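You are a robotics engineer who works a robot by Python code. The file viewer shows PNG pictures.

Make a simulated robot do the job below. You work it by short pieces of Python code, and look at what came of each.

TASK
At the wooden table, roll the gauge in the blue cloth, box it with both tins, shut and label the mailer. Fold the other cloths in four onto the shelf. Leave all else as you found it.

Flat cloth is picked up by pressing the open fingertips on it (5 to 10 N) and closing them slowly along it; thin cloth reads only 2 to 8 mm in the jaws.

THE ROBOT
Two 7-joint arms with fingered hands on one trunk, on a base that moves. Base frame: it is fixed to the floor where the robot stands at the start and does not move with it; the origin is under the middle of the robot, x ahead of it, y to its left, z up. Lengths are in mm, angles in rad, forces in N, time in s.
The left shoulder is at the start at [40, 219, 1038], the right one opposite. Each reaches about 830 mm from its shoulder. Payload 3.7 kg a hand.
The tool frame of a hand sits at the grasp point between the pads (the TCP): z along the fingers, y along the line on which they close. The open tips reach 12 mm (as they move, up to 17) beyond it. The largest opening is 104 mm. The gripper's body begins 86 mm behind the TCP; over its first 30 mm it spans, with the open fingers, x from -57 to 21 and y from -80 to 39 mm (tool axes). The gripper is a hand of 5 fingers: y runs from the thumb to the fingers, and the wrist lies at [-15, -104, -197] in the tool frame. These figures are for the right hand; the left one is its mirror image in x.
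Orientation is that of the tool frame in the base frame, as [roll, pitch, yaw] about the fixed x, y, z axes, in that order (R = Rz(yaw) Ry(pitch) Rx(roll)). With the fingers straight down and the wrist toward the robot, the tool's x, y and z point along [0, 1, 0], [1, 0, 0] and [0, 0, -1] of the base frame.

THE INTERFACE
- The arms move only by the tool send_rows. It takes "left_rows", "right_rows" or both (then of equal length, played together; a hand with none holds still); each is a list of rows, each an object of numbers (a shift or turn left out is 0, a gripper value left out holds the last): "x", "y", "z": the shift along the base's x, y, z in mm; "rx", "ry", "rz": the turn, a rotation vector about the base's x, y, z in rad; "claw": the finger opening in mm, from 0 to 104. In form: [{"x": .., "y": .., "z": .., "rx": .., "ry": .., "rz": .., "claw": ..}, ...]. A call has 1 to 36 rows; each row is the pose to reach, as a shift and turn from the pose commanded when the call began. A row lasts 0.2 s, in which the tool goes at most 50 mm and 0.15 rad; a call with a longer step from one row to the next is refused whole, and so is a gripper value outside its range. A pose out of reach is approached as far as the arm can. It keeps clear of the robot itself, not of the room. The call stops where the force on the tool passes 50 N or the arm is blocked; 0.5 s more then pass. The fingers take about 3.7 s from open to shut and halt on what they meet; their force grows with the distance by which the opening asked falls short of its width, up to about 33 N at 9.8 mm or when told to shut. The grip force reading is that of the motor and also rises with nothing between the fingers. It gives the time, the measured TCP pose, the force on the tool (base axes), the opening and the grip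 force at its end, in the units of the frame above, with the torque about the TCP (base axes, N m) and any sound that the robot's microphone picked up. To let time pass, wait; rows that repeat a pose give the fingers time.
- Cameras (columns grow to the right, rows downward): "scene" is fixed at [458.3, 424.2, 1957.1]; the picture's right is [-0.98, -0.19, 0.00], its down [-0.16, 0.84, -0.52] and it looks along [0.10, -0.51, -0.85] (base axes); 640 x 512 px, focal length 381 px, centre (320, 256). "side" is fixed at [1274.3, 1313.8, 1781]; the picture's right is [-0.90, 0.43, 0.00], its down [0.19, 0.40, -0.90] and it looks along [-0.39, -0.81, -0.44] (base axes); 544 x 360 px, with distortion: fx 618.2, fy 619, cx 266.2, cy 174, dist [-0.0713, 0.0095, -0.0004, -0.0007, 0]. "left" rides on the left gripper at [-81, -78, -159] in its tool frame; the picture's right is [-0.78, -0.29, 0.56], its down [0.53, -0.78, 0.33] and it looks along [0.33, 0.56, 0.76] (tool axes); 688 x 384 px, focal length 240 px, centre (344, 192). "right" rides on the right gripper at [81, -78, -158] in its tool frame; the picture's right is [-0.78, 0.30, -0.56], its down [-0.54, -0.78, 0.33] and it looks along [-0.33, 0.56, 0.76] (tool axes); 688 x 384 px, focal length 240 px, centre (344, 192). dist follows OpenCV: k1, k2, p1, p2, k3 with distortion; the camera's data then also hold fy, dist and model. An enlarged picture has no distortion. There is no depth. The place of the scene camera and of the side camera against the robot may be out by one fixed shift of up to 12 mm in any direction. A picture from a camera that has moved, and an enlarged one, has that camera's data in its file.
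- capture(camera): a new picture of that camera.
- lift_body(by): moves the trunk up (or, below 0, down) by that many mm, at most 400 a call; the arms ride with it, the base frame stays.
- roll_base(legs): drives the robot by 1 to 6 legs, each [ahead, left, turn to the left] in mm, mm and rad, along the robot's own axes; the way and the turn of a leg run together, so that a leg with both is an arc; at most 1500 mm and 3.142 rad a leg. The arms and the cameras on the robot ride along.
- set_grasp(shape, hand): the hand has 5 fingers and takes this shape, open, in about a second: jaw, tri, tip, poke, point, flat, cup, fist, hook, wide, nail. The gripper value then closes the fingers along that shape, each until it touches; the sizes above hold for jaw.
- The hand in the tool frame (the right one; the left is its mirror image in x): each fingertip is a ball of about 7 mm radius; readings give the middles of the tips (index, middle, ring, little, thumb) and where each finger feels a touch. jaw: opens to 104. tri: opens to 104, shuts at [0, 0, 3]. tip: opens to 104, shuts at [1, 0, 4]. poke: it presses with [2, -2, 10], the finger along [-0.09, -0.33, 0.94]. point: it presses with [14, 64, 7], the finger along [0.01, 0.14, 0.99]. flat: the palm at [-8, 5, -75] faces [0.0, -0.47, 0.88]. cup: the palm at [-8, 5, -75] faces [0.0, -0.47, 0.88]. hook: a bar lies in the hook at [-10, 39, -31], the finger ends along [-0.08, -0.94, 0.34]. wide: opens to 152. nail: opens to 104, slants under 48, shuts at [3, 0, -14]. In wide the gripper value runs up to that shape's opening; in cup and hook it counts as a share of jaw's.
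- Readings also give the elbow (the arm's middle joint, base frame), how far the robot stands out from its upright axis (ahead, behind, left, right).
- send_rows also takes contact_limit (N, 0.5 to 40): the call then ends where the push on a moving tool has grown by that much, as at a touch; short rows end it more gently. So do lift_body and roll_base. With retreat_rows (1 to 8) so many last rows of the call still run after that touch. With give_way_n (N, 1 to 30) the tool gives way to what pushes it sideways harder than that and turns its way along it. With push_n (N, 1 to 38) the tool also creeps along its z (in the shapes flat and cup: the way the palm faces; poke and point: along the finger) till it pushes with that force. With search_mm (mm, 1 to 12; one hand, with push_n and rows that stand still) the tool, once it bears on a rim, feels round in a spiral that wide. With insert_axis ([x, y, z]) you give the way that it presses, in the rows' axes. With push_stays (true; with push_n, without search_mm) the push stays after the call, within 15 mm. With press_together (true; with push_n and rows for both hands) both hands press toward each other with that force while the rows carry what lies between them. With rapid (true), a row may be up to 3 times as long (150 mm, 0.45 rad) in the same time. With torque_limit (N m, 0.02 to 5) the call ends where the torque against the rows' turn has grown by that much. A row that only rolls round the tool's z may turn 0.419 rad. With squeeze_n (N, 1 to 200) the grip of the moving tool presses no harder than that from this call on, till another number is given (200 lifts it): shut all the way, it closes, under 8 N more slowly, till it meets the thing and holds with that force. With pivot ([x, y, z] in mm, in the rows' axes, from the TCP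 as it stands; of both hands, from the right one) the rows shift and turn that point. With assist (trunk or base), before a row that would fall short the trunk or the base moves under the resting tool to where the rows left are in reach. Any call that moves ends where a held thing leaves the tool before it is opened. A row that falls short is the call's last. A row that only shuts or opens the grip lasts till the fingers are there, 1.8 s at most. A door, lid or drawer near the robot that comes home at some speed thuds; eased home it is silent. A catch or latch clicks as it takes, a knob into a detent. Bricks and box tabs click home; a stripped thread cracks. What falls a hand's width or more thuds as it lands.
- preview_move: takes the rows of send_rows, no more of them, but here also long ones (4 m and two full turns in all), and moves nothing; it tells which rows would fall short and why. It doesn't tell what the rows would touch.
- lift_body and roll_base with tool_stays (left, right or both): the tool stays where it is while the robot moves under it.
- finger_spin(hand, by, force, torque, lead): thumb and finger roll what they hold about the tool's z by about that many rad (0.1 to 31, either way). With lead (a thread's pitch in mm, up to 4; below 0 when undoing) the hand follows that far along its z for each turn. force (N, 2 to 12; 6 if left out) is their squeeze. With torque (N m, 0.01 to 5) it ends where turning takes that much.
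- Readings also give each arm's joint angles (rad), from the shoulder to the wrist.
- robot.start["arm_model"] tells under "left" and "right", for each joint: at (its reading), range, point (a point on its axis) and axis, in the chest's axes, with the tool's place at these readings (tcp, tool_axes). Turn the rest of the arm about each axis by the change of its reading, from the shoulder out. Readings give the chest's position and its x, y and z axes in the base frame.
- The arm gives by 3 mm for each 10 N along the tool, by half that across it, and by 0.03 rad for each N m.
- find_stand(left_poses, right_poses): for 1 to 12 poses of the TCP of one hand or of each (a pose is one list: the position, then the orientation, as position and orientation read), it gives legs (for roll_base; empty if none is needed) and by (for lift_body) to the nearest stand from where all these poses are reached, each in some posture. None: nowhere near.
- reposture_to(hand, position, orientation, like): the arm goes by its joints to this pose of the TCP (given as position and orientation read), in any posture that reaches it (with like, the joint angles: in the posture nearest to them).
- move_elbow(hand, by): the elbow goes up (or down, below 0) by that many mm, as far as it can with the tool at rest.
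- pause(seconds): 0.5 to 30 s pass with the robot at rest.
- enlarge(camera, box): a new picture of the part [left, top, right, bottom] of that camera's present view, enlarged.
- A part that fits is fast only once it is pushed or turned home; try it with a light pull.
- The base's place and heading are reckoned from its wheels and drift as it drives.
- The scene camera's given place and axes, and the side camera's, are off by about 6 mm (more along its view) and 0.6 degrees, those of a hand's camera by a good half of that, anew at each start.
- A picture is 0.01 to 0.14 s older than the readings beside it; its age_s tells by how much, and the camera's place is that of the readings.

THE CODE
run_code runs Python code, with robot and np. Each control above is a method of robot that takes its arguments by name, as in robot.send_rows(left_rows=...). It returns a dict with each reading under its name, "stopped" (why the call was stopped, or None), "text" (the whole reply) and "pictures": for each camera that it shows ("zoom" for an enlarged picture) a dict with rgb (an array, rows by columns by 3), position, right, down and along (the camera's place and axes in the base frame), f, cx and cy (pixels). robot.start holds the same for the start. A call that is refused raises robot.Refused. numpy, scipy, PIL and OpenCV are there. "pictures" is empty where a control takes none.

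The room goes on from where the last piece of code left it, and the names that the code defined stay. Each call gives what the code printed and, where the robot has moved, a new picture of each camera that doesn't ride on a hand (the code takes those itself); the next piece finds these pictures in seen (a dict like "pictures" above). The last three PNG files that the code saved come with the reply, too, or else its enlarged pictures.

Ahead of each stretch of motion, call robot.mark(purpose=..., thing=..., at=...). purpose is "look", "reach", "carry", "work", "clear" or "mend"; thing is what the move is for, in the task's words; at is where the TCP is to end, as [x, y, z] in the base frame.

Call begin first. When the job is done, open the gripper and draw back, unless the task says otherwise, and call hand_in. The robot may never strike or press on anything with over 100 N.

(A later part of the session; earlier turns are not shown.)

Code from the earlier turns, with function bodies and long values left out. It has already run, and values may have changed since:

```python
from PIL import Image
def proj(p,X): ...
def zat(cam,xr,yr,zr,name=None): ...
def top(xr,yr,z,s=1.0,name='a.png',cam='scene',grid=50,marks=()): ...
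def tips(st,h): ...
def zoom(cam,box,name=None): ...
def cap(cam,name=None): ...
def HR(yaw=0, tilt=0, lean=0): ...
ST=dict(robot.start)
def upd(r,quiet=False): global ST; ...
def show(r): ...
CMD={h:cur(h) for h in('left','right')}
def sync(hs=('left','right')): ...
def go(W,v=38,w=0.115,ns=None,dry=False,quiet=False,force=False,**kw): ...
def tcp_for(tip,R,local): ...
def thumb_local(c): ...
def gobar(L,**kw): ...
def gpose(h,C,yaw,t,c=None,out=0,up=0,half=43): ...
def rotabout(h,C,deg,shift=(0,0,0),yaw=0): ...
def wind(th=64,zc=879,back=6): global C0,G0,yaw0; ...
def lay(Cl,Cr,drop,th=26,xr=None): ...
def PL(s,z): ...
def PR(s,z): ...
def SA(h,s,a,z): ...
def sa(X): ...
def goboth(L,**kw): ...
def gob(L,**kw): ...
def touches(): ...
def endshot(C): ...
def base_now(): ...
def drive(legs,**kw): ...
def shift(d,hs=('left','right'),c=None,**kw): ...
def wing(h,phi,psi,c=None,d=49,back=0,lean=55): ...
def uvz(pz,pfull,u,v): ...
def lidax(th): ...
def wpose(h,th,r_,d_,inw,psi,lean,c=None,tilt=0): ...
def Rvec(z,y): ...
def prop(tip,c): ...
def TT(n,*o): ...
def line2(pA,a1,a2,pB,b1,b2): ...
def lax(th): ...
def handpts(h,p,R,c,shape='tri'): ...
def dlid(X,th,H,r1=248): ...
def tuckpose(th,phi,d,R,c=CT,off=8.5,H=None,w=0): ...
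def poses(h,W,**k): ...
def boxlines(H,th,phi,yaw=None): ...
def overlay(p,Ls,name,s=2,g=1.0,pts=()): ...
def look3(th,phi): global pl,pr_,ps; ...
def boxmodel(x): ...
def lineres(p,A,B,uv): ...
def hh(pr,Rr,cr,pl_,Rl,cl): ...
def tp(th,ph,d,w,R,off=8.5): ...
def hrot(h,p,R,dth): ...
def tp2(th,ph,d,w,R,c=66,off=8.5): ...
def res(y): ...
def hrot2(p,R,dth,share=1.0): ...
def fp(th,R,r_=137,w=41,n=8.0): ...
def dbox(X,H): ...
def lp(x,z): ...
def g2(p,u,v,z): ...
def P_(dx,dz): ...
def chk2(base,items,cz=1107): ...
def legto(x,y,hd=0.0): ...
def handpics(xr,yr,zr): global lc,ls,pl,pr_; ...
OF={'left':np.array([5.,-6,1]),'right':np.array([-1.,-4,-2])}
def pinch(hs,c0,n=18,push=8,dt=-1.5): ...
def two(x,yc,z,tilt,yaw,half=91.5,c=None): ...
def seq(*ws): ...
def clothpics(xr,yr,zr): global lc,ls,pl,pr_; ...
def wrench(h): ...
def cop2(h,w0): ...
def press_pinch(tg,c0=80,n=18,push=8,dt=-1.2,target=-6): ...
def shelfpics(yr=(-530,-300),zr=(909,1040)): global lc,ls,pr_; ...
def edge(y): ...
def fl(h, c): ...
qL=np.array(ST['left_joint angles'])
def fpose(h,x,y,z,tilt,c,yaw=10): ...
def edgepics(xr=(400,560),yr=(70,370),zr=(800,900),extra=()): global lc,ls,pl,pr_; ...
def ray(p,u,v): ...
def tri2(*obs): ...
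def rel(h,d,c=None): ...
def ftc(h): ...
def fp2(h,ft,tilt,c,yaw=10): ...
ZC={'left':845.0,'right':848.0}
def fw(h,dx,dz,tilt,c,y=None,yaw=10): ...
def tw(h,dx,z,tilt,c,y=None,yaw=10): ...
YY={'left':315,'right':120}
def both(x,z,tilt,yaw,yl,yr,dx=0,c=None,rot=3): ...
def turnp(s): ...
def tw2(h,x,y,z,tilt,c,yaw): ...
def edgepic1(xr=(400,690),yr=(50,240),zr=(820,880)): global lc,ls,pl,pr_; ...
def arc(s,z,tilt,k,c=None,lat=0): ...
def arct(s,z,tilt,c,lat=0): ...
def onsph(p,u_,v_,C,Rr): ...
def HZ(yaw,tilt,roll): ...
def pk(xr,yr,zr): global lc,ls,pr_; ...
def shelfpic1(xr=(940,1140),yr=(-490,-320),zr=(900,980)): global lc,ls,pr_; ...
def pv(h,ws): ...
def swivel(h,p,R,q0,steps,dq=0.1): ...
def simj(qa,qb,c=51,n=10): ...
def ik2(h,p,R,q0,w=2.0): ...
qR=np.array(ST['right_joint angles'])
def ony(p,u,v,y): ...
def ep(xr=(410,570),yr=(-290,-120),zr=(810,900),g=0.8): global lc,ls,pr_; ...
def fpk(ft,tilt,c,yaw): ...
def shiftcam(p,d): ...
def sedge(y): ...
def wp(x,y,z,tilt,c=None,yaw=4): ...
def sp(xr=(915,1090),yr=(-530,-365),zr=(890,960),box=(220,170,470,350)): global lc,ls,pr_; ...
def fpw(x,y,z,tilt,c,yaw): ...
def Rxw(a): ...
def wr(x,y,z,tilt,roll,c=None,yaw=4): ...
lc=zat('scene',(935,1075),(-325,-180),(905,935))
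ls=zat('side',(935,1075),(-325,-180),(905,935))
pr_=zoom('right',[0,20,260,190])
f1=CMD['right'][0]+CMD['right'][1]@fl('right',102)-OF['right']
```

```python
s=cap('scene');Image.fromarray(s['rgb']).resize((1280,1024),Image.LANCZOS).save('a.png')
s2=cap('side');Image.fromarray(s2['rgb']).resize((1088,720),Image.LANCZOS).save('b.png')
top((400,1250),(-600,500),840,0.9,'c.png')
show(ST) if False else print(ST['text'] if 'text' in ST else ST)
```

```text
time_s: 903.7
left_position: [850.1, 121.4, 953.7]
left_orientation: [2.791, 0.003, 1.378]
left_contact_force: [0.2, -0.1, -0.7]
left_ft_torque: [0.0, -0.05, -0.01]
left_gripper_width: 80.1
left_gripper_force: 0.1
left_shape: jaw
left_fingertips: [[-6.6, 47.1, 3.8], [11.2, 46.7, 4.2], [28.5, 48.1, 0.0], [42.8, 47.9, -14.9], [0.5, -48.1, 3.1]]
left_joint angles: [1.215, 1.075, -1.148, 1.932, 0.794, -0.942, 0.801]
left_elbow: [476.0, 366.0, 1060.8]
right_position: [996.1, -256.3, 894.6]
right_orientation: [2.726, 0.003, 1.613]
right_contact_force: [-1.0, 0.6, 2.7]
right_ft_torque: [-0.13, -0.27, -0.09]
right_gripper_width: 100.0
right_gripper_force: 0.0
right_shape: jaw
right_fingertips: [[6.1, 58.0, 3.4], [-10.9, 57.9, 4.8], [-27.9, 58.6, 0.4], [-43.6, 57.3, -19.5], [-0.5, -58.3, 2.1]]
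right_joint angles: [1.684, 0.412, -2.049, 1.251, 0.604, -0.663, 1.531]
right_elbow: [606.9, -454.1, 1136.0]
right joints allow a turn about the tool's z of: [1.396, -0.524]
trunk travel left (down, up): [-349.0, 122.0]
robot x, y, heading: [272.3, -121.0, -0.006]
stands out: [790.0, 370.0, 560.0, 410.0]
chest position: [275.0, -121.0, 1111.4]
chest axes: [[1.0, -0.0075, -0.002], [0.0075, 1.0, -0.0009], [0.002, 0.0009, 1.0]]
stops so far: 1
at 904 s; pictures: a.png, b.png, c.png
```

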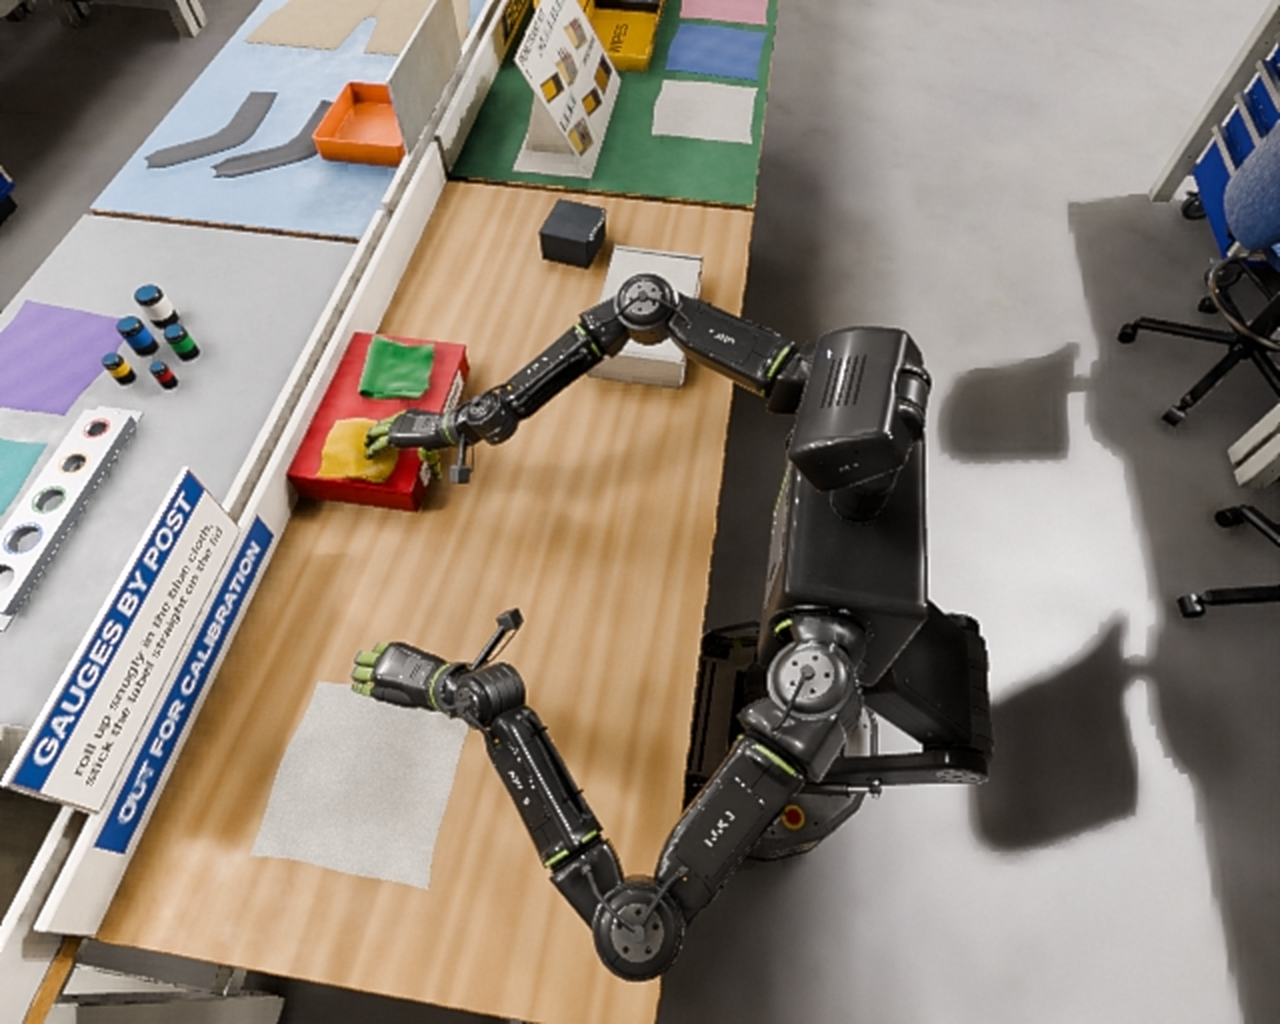

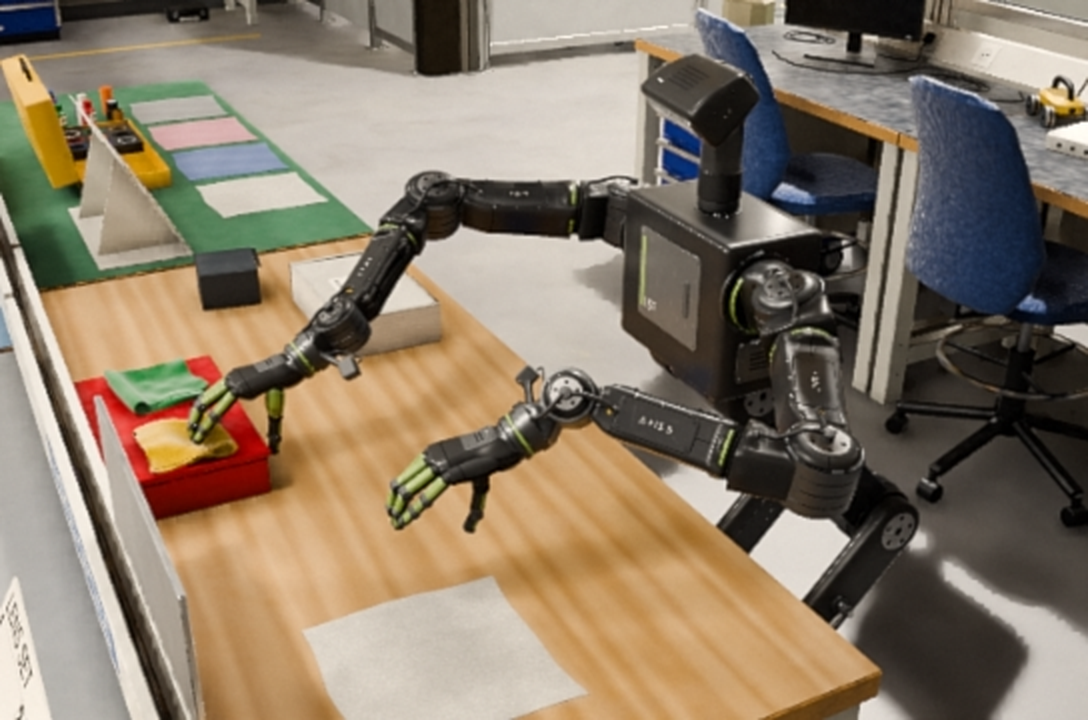

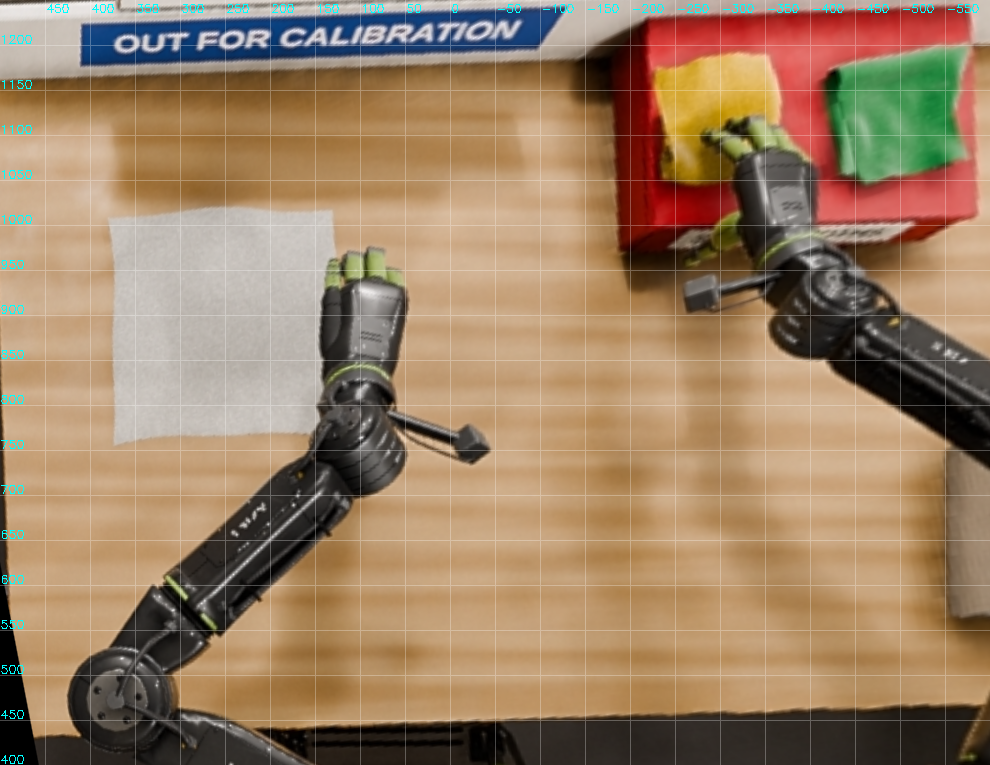

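```python
print(qL,qR,ZC,YY,OF)
def T2(h,x,y,z,tilt,c,yaw):
    R=HR(yaw,tilt,0);return tcp_for(np.array([x,y,z]),R,thumb_local(c)),R
for base,cz in [((-13,245,0),1107),((10,245,0),1107),((30,245,0),1107),((30,245,0),1060),((60,245,0),1107)]:
    it=[]
    for h,x,y,s in(('left',793,342,-1),('right',801,158,1)):
        for tl in(-35,-45):
            it.append(('drag%d'%tl,h,*T2(h,x,y,847,tl,40,s*12+2)))
        it.append(('under',h,*T2(h,edge(y)-13,y,805,-54,64,s*10+2)))
        it.append(('pinch',h,*T2(h,edge(y)-5,y,851,-50,0,s*10+2)))
    chk2(base,it,cz)
```

```text
[ 1.52  1.13 -1.24  1.94  1.32 -1.3   0.56] [ 1.97  0.72 -1.73  2.23  1.08 -1.38  1.51] {'left': 845.0, 'right': 848.0} {'left': 315, 'right': -197} {'left': array([ 1., -1., -3.]), 'right': array([ -7.5, -10. ,  -6.5])}
base (-13, 245, 0)
  drag-35    left  err 4 m 0.10 [ 1.3  -0.08 -0.92  0.13  0.76 -0.12  0.12] elb [ 333.  426. 1034.] wr [616. 388. 967.]
  drag-45    left  err 0 m 0.34 [ 1.14 -0.01 -0.71  0.37 -0.86 -0.07  1.5 ] elb [321. 450. 989.] wr [603. 391. 934.]
  under      left  err 0 m 0.35 [ 0.02  0.52 -0.77  2.17 -0.99 -0.8   1.29] elb [ 47. 611. 826.] wr [228. 385. 870.]
  pinch      left  err 0 m 0.23 [ 0.03  0.52 -0.74  2.28 -0.78 -0.89  1.08] elb [ 50. 612. 826.] wr [221. 387. 905.]
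  drag-35    right err 15 m 0.10 [ 1.37 -0.07 -2.14  0.13 -0.06  0.05  2.14] elb [ 333.   66. 1035.] wr [616. 101. 967.]
  drag-45    right err 7 m 0.00 [ 1.27 -0.   -1.5   0.24 -1.57 -0.13  3.  ] elb [ 330.   48. 1017.] wr [607.  98. 936.]
  under      right err 0 m 0.37 [ 0.05  0.54 -0.76  2.14 -0.94 -0.72  1.29] elb [  55. -124.  830.] wr [238. 102. 870.]
  pinch      right err 0 m 0.25 [ 0.07  0.56 -0.75  2.26 -0.72 -0.82  1.09] elb [  61. -130.  834.] wr [231.  98. 905.]
base (10, 245, 0)
  drag-35    left  err 0 m 0.54 [ 1.21  0.14 -1.16  0.61  0.26 -0.33  0.87] elb [ 348.  491. 1004.] wr [621. 388. 967.]
  drag-45    left  err 0 m 0.57 [ 1.08  0.16 -1.    0.72 -0.42 -0.27  1.35] elb [333. 501. 968.] wr [603. 391. 934.]
  under      left  err 0 m 0.29 [-0.03  0.55 -0.8   2.22 -1.05 -0.84  1.31] elb [ 56. 619. 829.] wr [228. 385. 870.]
  pinch      left  err 0 m 0.18 [-0.02  0.55 -0.77  2.34 -0.84 -0.91  1.1 ] elb [ 57. 618. 828.] wr [221. 387. 905.]
  drag-35    right err 0 m 0.39 [ 1.25  0.07 -1.18  0.43  0.68 -0.19  0.45] elb [ 353.   24. 1017.] wr [632. 100. 967.]
  drag-45    right err 0 m 0.51 [ 1.11  0.11 -0.94  0.58 -0.4  -0.12  1.27] elb [338.   8. 977.] wr [615.  96. 934.]
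  under      right err 0 m 0.31 [ 0.    0.57 -0.79  2.2  -1.   -0.76  1.31] elb [  64. -131.  833.] wr [238. 102. 870.]
  pinch      right err 0 m 0.20 [ 0.02  0.58 -0.77  2.32 -0.78 -0.85  1.11] elb [  68. -136.  836.] wr [231.  98. 905.]
base (30, 245, 0)
  drag-35    left  err 0 m 0.63 [ 1.15  0.22 -1.13  0.83  0.18 -0.44  0.93] elb [359. 518. 988.] wr [621. 388. 967.]
  drag-45    left  err 0 m 0.64 [ 1.03  0.24 -1.    0.91 -0.34 -0.37  1.28] elb [342. 523. 955.] wr [603. 391. 934.]
  under      left  err 0 m 0.25 [-0.06  0.58 -0.83  2.26 -1.1  -0.87  1.33] elb [ 65. 626. 833.] wr [228. 385. 870.]
  pinch      left  err 0 m 0.13 [-0.07  0.57 -0.8   2.38 -0.9  -0.93  1.13] elb [ 64. 624. 832.] wr [221. 387. 905.]
  drag-35    right err 0 m 0.59 [ 1.19  0.19 -1.15  0.72  0.36 -0.32  0.76] elb [364. -14. 998.] wr [632. 100. 967.]
  drag-45    right err 0 m 0.61 [ 1.06  0.21 -1.    0.8  -0.3  -0.24  1.23] elb [347. -22. 963.] wr [615.  96. 934.]
  under      right err 0 m 0.27 [-0.03  0.6  -0.83  2.24 -1.05 -0.8   1.34] elb [  74. -139.  837.] wr [238. 102. 870.]
  pinch      right err 0 m 0.15 [-0.03  0.61 -0.8   2.36 -0.84 -0.88  1.14] elb [  76. -142.  839.] wr [231.  98. 905.]
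base (30, 245, 0)
  drag-35    left  err 0 m 0.66 [ 1.21  0.26 -1.12  0.92  0.29 -0.53  0.84] elb [364. 529. 960.] wr [621. 388. 967.]
  drag-45    left  err 0 m 0.69 [ 1.1   0.28 -1.04  1.01 -0.13 -0.45  1.13] elb [349. 538. 928.] wr [603. 391. 934.]
  under      left  err 0 m 0.12 [-0.04  0.54 -0.78  2.39 -0.92 -0.92  1.11] elb [ 73. 617. 781.] wr [228. 385. 870.]
  pinch      left  err 0 m 0.01 [-0.04  0.49 -0.73  2.5  -0.73 -1.01  0.89] elb [ 74. 604. 774.] wr [221. 387. 905.]
  drag-35    right err 0 m 0.63 [ 1.24  0.23 -1.14  0.82  0.45 -0.43  0.69] elb [368. -27. 968.] wr [632. 100. 967.]
  drag-45    right err 0 m 0.67 [ 1.13  0.26 -1.06  0.92 -0.05 -0.33  1.07] elb [354. -39. 937.] wr [615.  96. 934.]
  under      right err 0 m 0.14 [ 0.    0.58 -0.78  2.38 -0.85 -0.86  1.12] elb [  84. -134.  788.] wr [238. 102. 870.]
  pinch      right err 0 m 0.03 [ 0.01  0.54 -0.72  2.48 -0.64 -0.96  0.91] elb [  87. -126.  783.] wr [231.  98. 905.]
base (60, 245, 0)
  drag-35    left  err 0 m 0.71 [ 1.07  0.31 -1.07  1.07  0.11 -0.56  0.95] elb [373. 546. 968.] wr [621. 388. 967.]
  drag-45    left  err 0 m 0.71 [ 0.94  0.31 -0.97  1.12 -0.31 -0.47  1.21] elb [354. 547. 937.] wr [603. 391. 934.]
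  under      left  err 0 m 0.20 [-0.12  0.62 -0.89  2.32 -1.19 -0.93  1.37] elb [ 81. 637. 840.] wr [228. 385. 870.]
  pinch      left  err 0 m 0.07 [-0.13  0.61 -0.86  2.44 -1.01 -0.98  1.17] elb [ 78. 634. 839.] wr [221. 387. 905.]
  drag-35    right err 0 m 0.69 [ 1.1   0.29 -1.1   0.98  0.23 -0.46  0.85] elb [379. -47. 976.] wr [632. 100. 967.]
  drag-45    right err 0 m 0.70 [ 0.97  0.3  -0.99  1.04 -0.25 -0.36  1.17] elb [360. -50. 945.] wr [615.  96. 934.]
  under      right err 0 m 0.21 [-0.08  0.64 -0.89  2.3  -1.14 -0.86  1.39] elb [  91. -151.  845.] wr [238. 102. 870.]
  pinch      right err 0 m 0.09 [-0.08  0.65 -0.86  2.42 -0.94 -0.92  1.19] elb [  90. -152.  846.] wr [231.  98. 905.]
at 904 s; pictures: none, as the robot has not moved
```

```python
robot.mark(purpose="clear",thing="yellow cloth",at=[905,-215,985])
pL,RL_=CMD['left']
W={'right':[rel('right',(-2,0,14),102),rel('right',(-8,0,36),100),(np.array([945,-240,975.]),HR(8,-30),82),(np.array([905,-215,985.]),HR(14,-36),64)],
   'left':[(pL+[2,-8,2],RL_,78),(pL+[8,-30,8],HR(-11,-23),75),(np.array([880,30,975.]),HR(-10,-31),70),(np.array([900,-15,985.]),HR(-10,-36),64)]}
r=go(W,v=[14,22,38,38])
sp((940,1200),(-540,-170),(900,930),None) if False else None
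top((900,1230),(-560,-150),911,2.2,'a.png')
ls=zat('side',(950,1200),(-530,-170),(900,930));overlay(ls,[],'b.png')
```

```text
t 906.5 stopped: None base [272.3, -121.0, -0.006] chest [275.7, -122.0, 1112.1]
  left [900.0, -14.5, 984.5] [2.513, -0.003, 1.395] F [0.4, 0.0, -0.6] w 64.4 0.0 q [ 1.18  0.68 -1.15  1.87  0.25 -1.06  1.1 ] elb [556.2, 281.0, 1021.0]
  right [904.7, -215.2, 984.8] [2.519, -0.006, 1.812] F [0.0, 0.6, 0.0] w 64.4 0.1 q [ 1.8   0.65 -1.96  1.82  0.27 -0.82  1.69] elb [568.0, -521.2, 1166.0]
  | left joints allow a turn about the tool's z of: [0.873, -1.396]
  | right joints allow a turn about the tool's z of: [2.443, -6.109]
  | stops so far: 1
at 907 s; pictures: scene, side, a.png, b.png
```

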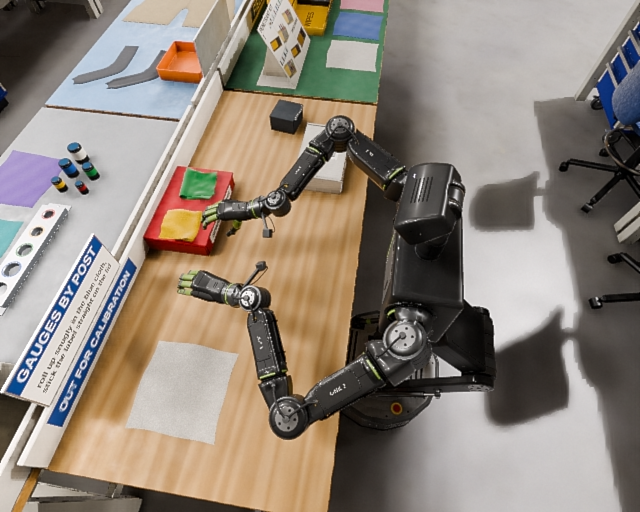

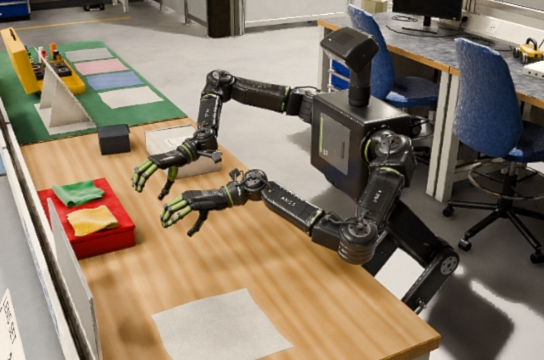

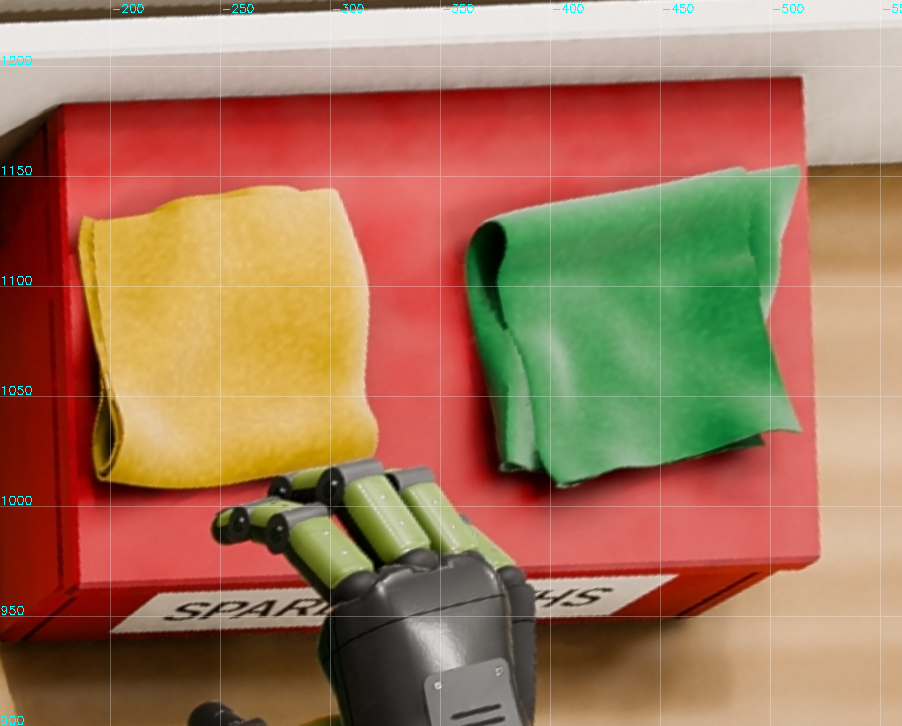

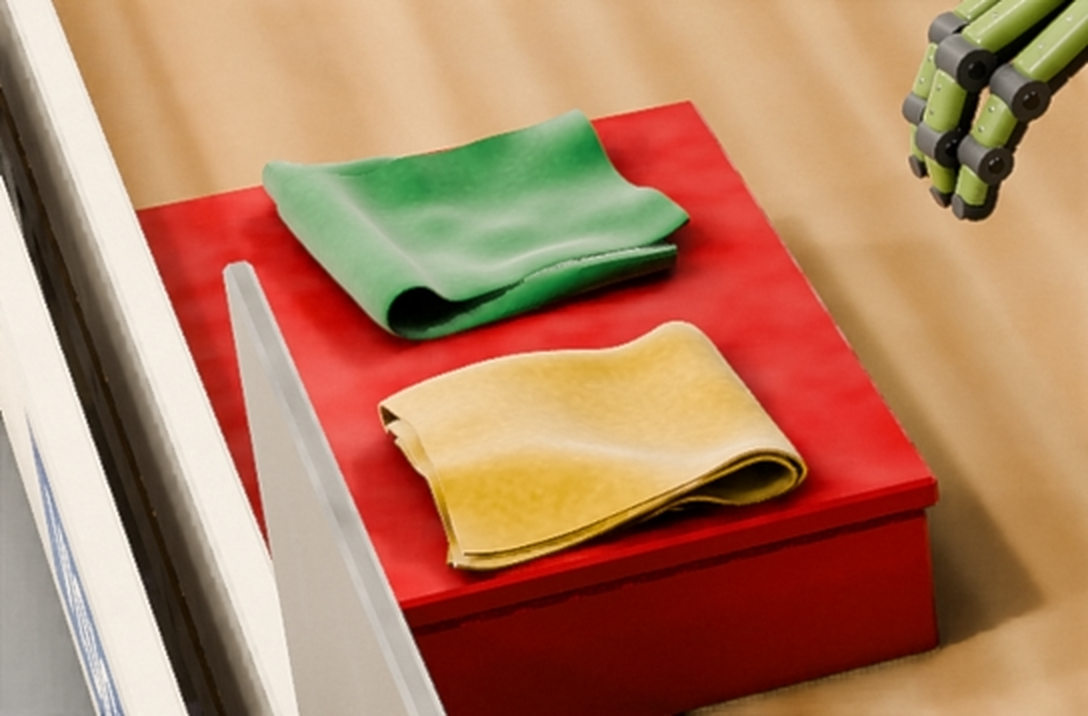

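```python
robot.mark(purpose="reach",thing="white cloth",at=[650,150,985])
r=drive(legto(25,238,0.0))
import time;time.sleep(1.0)
r=upd(robot.pause(seconds=0.5)) if False else None
print(base_now(),CMD)
top((400,1100),(0,500),841,1.5,'a.png')
```

```text
t 909.2 stopped: None base [25.7, 239.9, -0.008] chest [27.9, 238.3, 1112.2]
  left [653.4, 345.4, 984.4] [2.513, -0.004, 1.392] F [0.3, -0.2, -0.5] w 64.4 0.0 q [ 1.18  0.68 -1.15  1.87  0.25 -1.06  1.1 ] elb [309.1, 643.0, 1021.0]
  right [657.7, 143.9, 983.2] [2.52, -0.007, 1.81] F [0.1, 0.5, -0.2] w 64.4 0.1 q [ 1.8   0.65 -1.97  1.82  0.27 -0.82  1.69] elb [318.9, -159.1, 1165.9]
  | stops so far: 1
[ 25.7  239.9   -0.01] {'left': (array([653.61, 344.64, 985.  ]), array([[ 0.18,  0.8 ,  0.58],
       [ 0.98, -0.14, -0.1 ],
       [ 0.  ,  0.59, -0.81]])), 'right': (array([658.21, 144.63, 985.  ]), array([[-0.24,  0.79,  0.57],
       [ 0.97,  0.19,  0.14],
       [ 0.  ,  0.59, -0.81]]))}
at 909 s; pictures: scene, side, a.png
```

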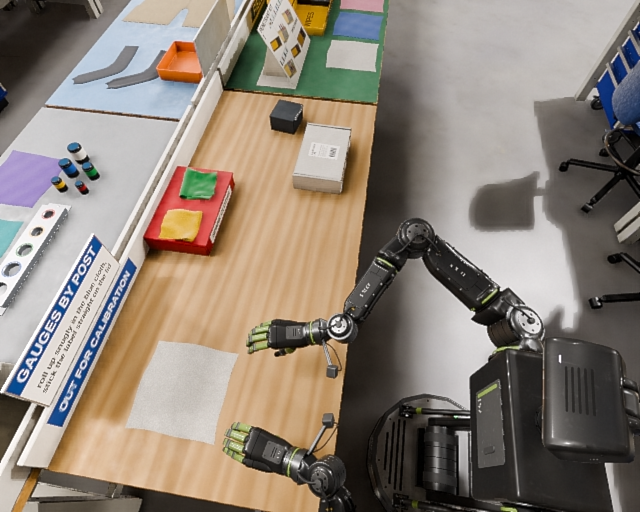

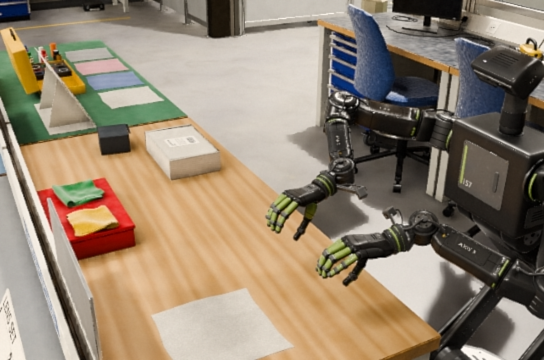

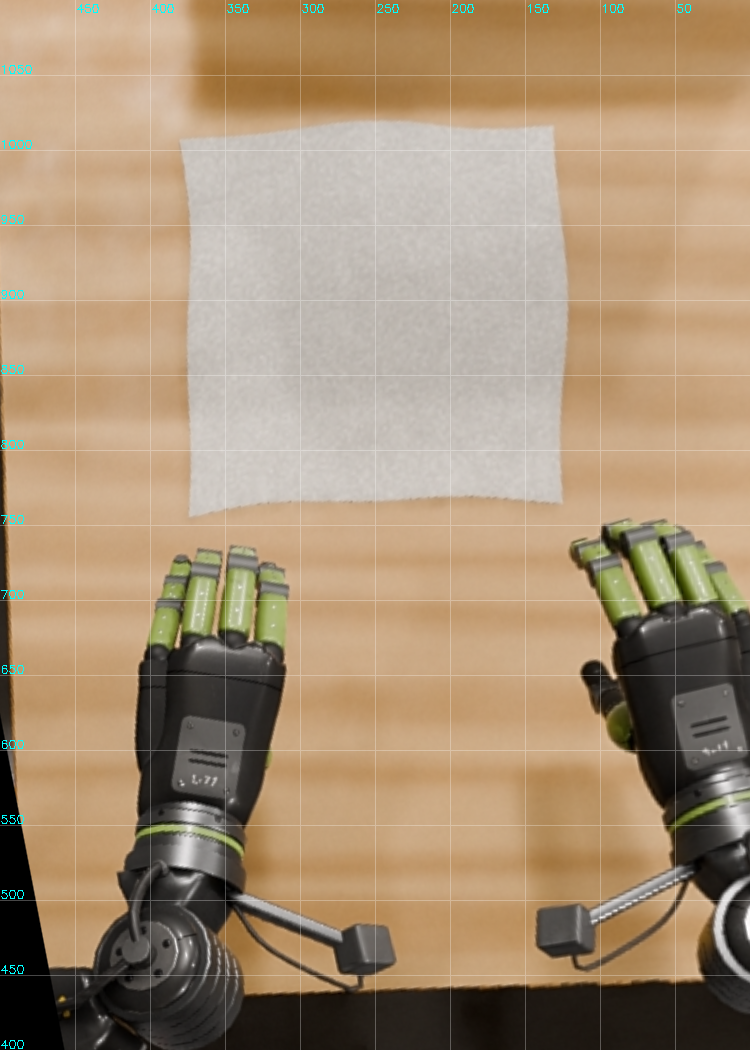

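```python
sync()
P={h:tips(ST,h) for h in('left','right')}
print(P)
lc=zat('scene',(600,720),(110,390),(940,1020));ls=zat('side',(600,720),(110,390),(940,1020))
PP=np.vstack([P[h][[0,1,2,3,4]] for h in P])
overlay(lc,[],'a.png',pts=PP,g=0.7);overlay(ls,[],'b.png',pts=PP,g=0.7)
for h in P:
    print(h,[ (proj(lc,X)*2).round() for X in P[h]],[ (proj(ls,X)*2).round() for X in P[h]])
```

```text
{'left': array([[ 685.23,  333.47, 1004.36],
       [ 688.36,  350.79, 1004.43],
       [ 690.12,  367.83, 1007.64],
       [ 688.22,  382.56, 1019.14],
       [ 623.11,  350.37,  958.75]]), 'right': array([[ 688.96,  158.08, 1002.61],
       [ 693.51,  141.38, 1002.7 ],
       [ 695.85,  124.01, 1006.18],
       [ 694.4 ,  107.42, 1017.13],
       [ 627.51,  136.3 ,  958.31]])}
left [array([515., 722.]), array([489., 779.]), array([464., 835.]), array([447., 884.]), array([707., 837.])] [array([571., 411.]), array([589., 439.]), array([610., 460.]), array([640., 453.]), array([747., 503.])]
right [array([659., 193.]), array([659., 145.]), array([665.,  94.]), array([678.,  41.]), array([854., 204.])] [array([330., 174.]), array([299., 156.]), array([274., 128.]), array([258.,  82.]), array([445., 211.])]
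at 909 s; pictures: a.png, b.png
```

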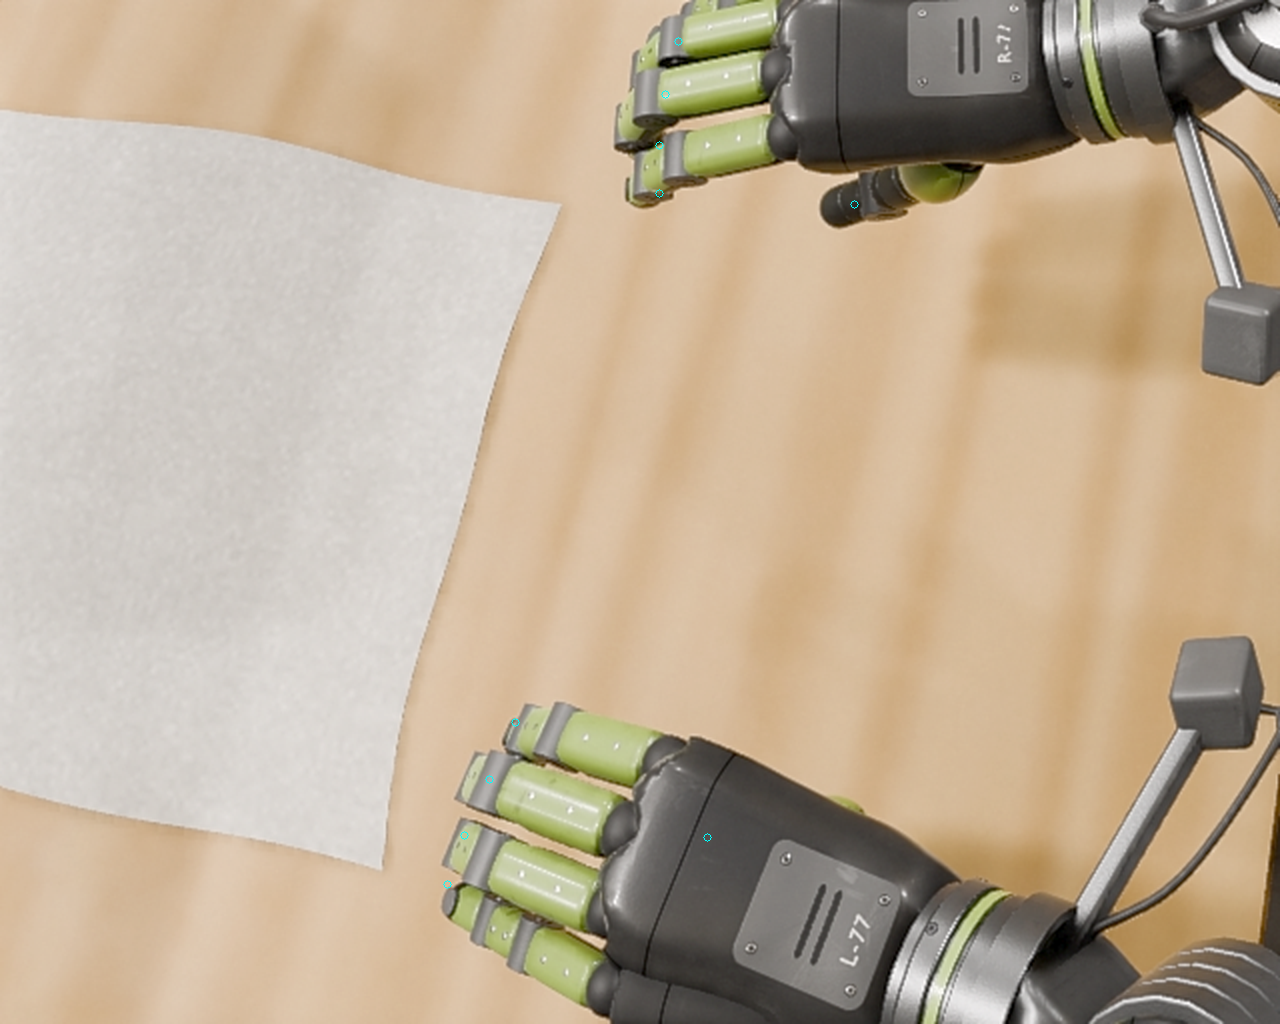

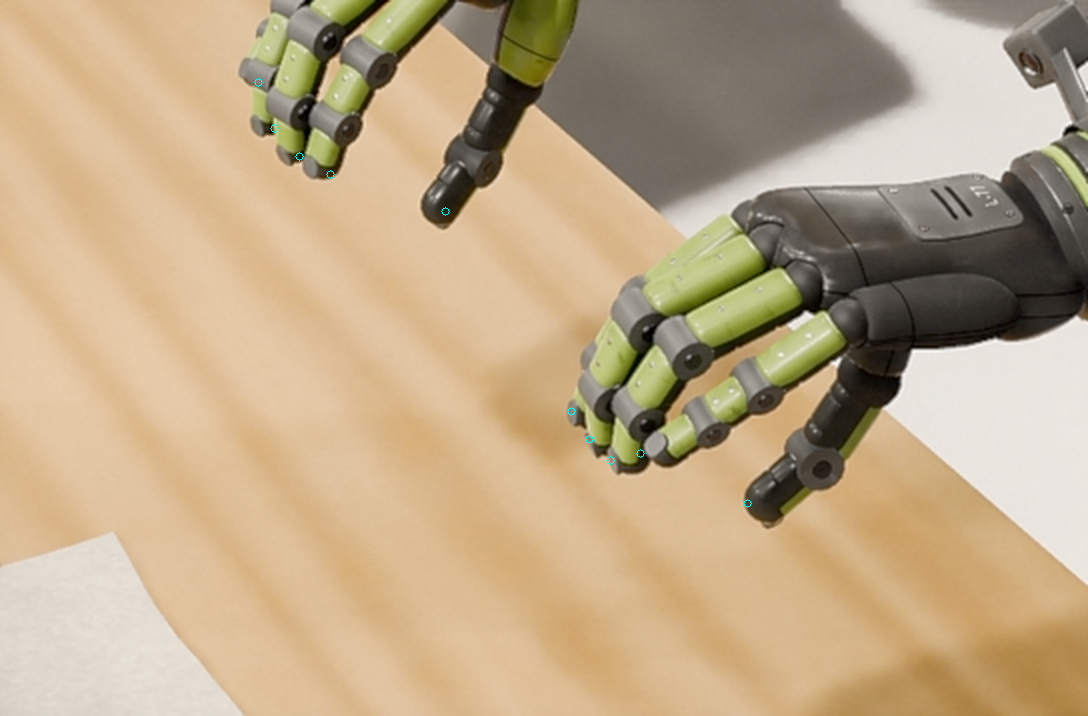

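```python
X,e=tri2((lc,839,207),(ls,441,207));print('R thumb',X,e,P['right'][4]-X)
X,e=tri2((lc,650,193),(ls,322,165));print('R index',X,e,P['right'][0]-X)
X,e=tri2((lc,459,902),(ls,662,449));print('L little',X,e,P['left'][3]-X)
X,e=tri2((lc,476,850),(ls,629,456));print('L ring',X,e,P['left'][2]-X)
pl=cap('left');pr_=cap('right')
C=[np.array(c+(841.,)) for c in[(1016,131),(765,125),(755,374),(1008,380)]]
Ls=[(C[i],C[(i+1)%4]) for i in range(4)]
overlay(pl,Ls,'a.png',g=0.8);overlay(pr_,Ls,'b.png',g=0.8)
```

```text
R thumb [631.62 140.04 963.42] [0.3, 0.3] [-4.11 -3.74 -5.11]
R index [ 691.76  159.36 1007.34] [1.2, 1.2] [-2.79 -1.28 -4.72]
L little [ 682.41  386.83 1021.55] [0.1, 0.1] [ 5.81 -4.27 -2.41]
L ring [ 684.82  371.29 1009.56] [0.2, 0.2] [ 5.3  -3.45 -1.92]
at 909 s; pictures: a.png, b.png
```

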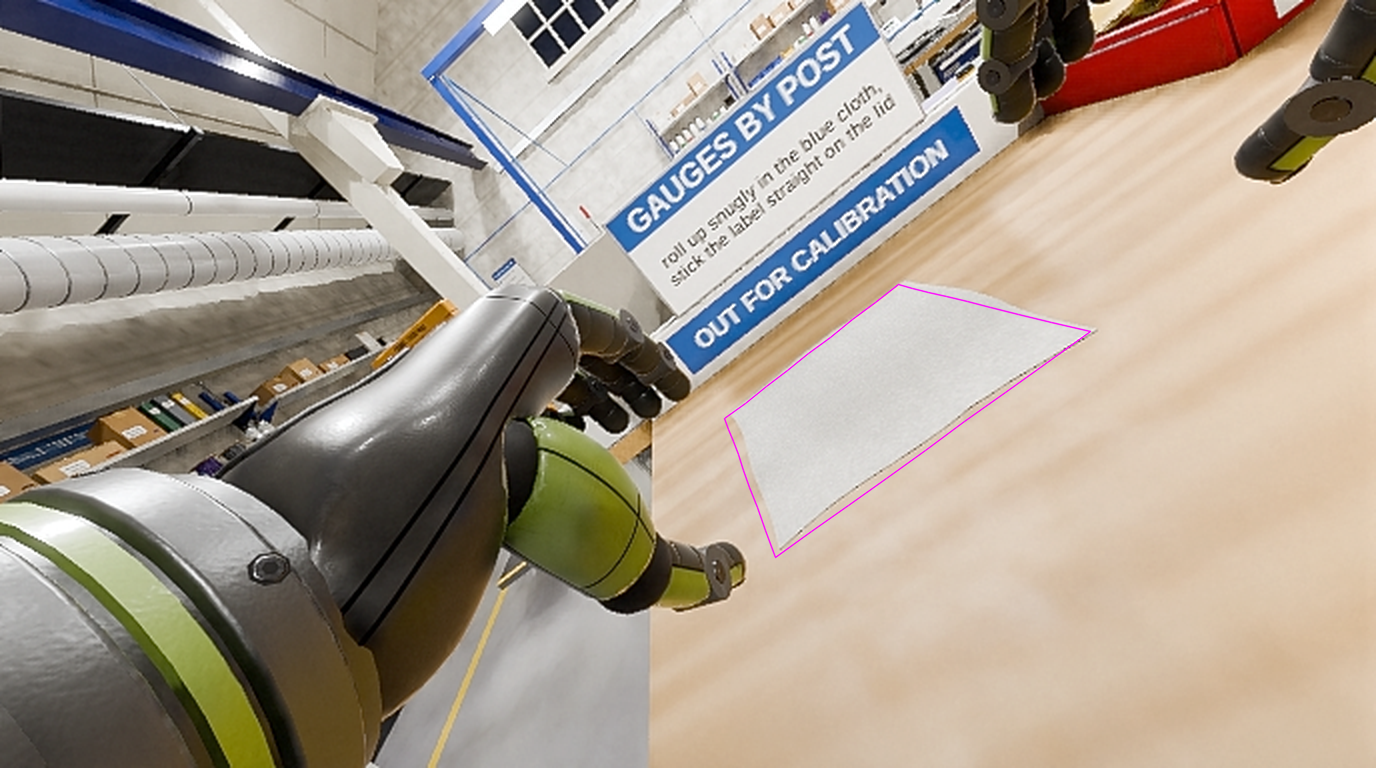

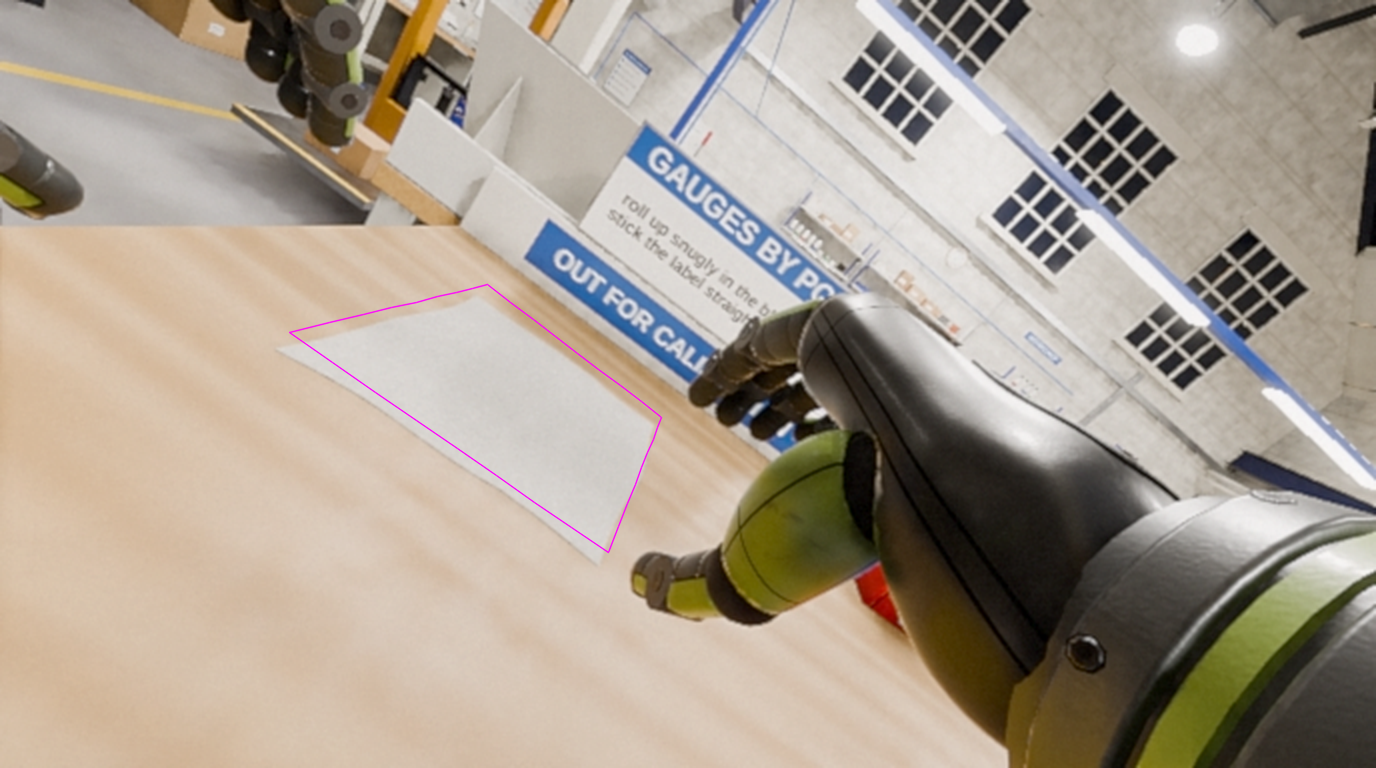

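```python
OF['right']=np.array([-3.5,-2.5,-4.0]);OF['left']=np.array([5.0,-4.0,-2.0]);YY={'left':343,'right':156}
def tt(xl,xr,z,tilt,c,yaw=11):
    return {'left':tw2('left',xl,YY['left'],z,tilt,c,-yaw+2),'right':tw2('right',xr,YY['right'],z,tilt,c,yaw+2)}
W=seq(tt(740,747,905,-36,64),tt(792,799,866,-36,64),tt(796,803,856,-36,64))
robot.mark(purpose="reach",thing="white cloth",at=[float(v) for v in W['right'][-1][0]])
r=go(W,v=[38,30,8])
handpics((740,880),(110,390),(840,900))
```

```text
t 912.2 stopped: None base [25.8, 240.1, -0.008] chest [28.5, 240.3, 1109.4]
  left [829.7, 336.0, 880.3] [2.513, -0.001, 1.41] F [0.3, -0.2, -0.6] w 64.4 0.1 q [ 1.22  0.2  -1.19  0.73  0.19 -0.39  0.98] elb [363.9, 502.9, 1007.9]
  right [827.1, 162.8, 878.5] [2.51, -0.001, 1.799] F [-0.2, 0.8, 0.1] w 64.4 0.1 q [ 1.45  0.15 -1.91  0.66  0.16 -0.25  1.7 ] elb [375.1, -12.0, 1064.9]
  | left joints allow a turn about the tool's z of: [0.175, -0.873]
  | right joints allow a turn about the tool's z of: [0.873, -0.349]
  | stops so far: 1
at 912 s; pictures: scene, side, a.png, b.png
```

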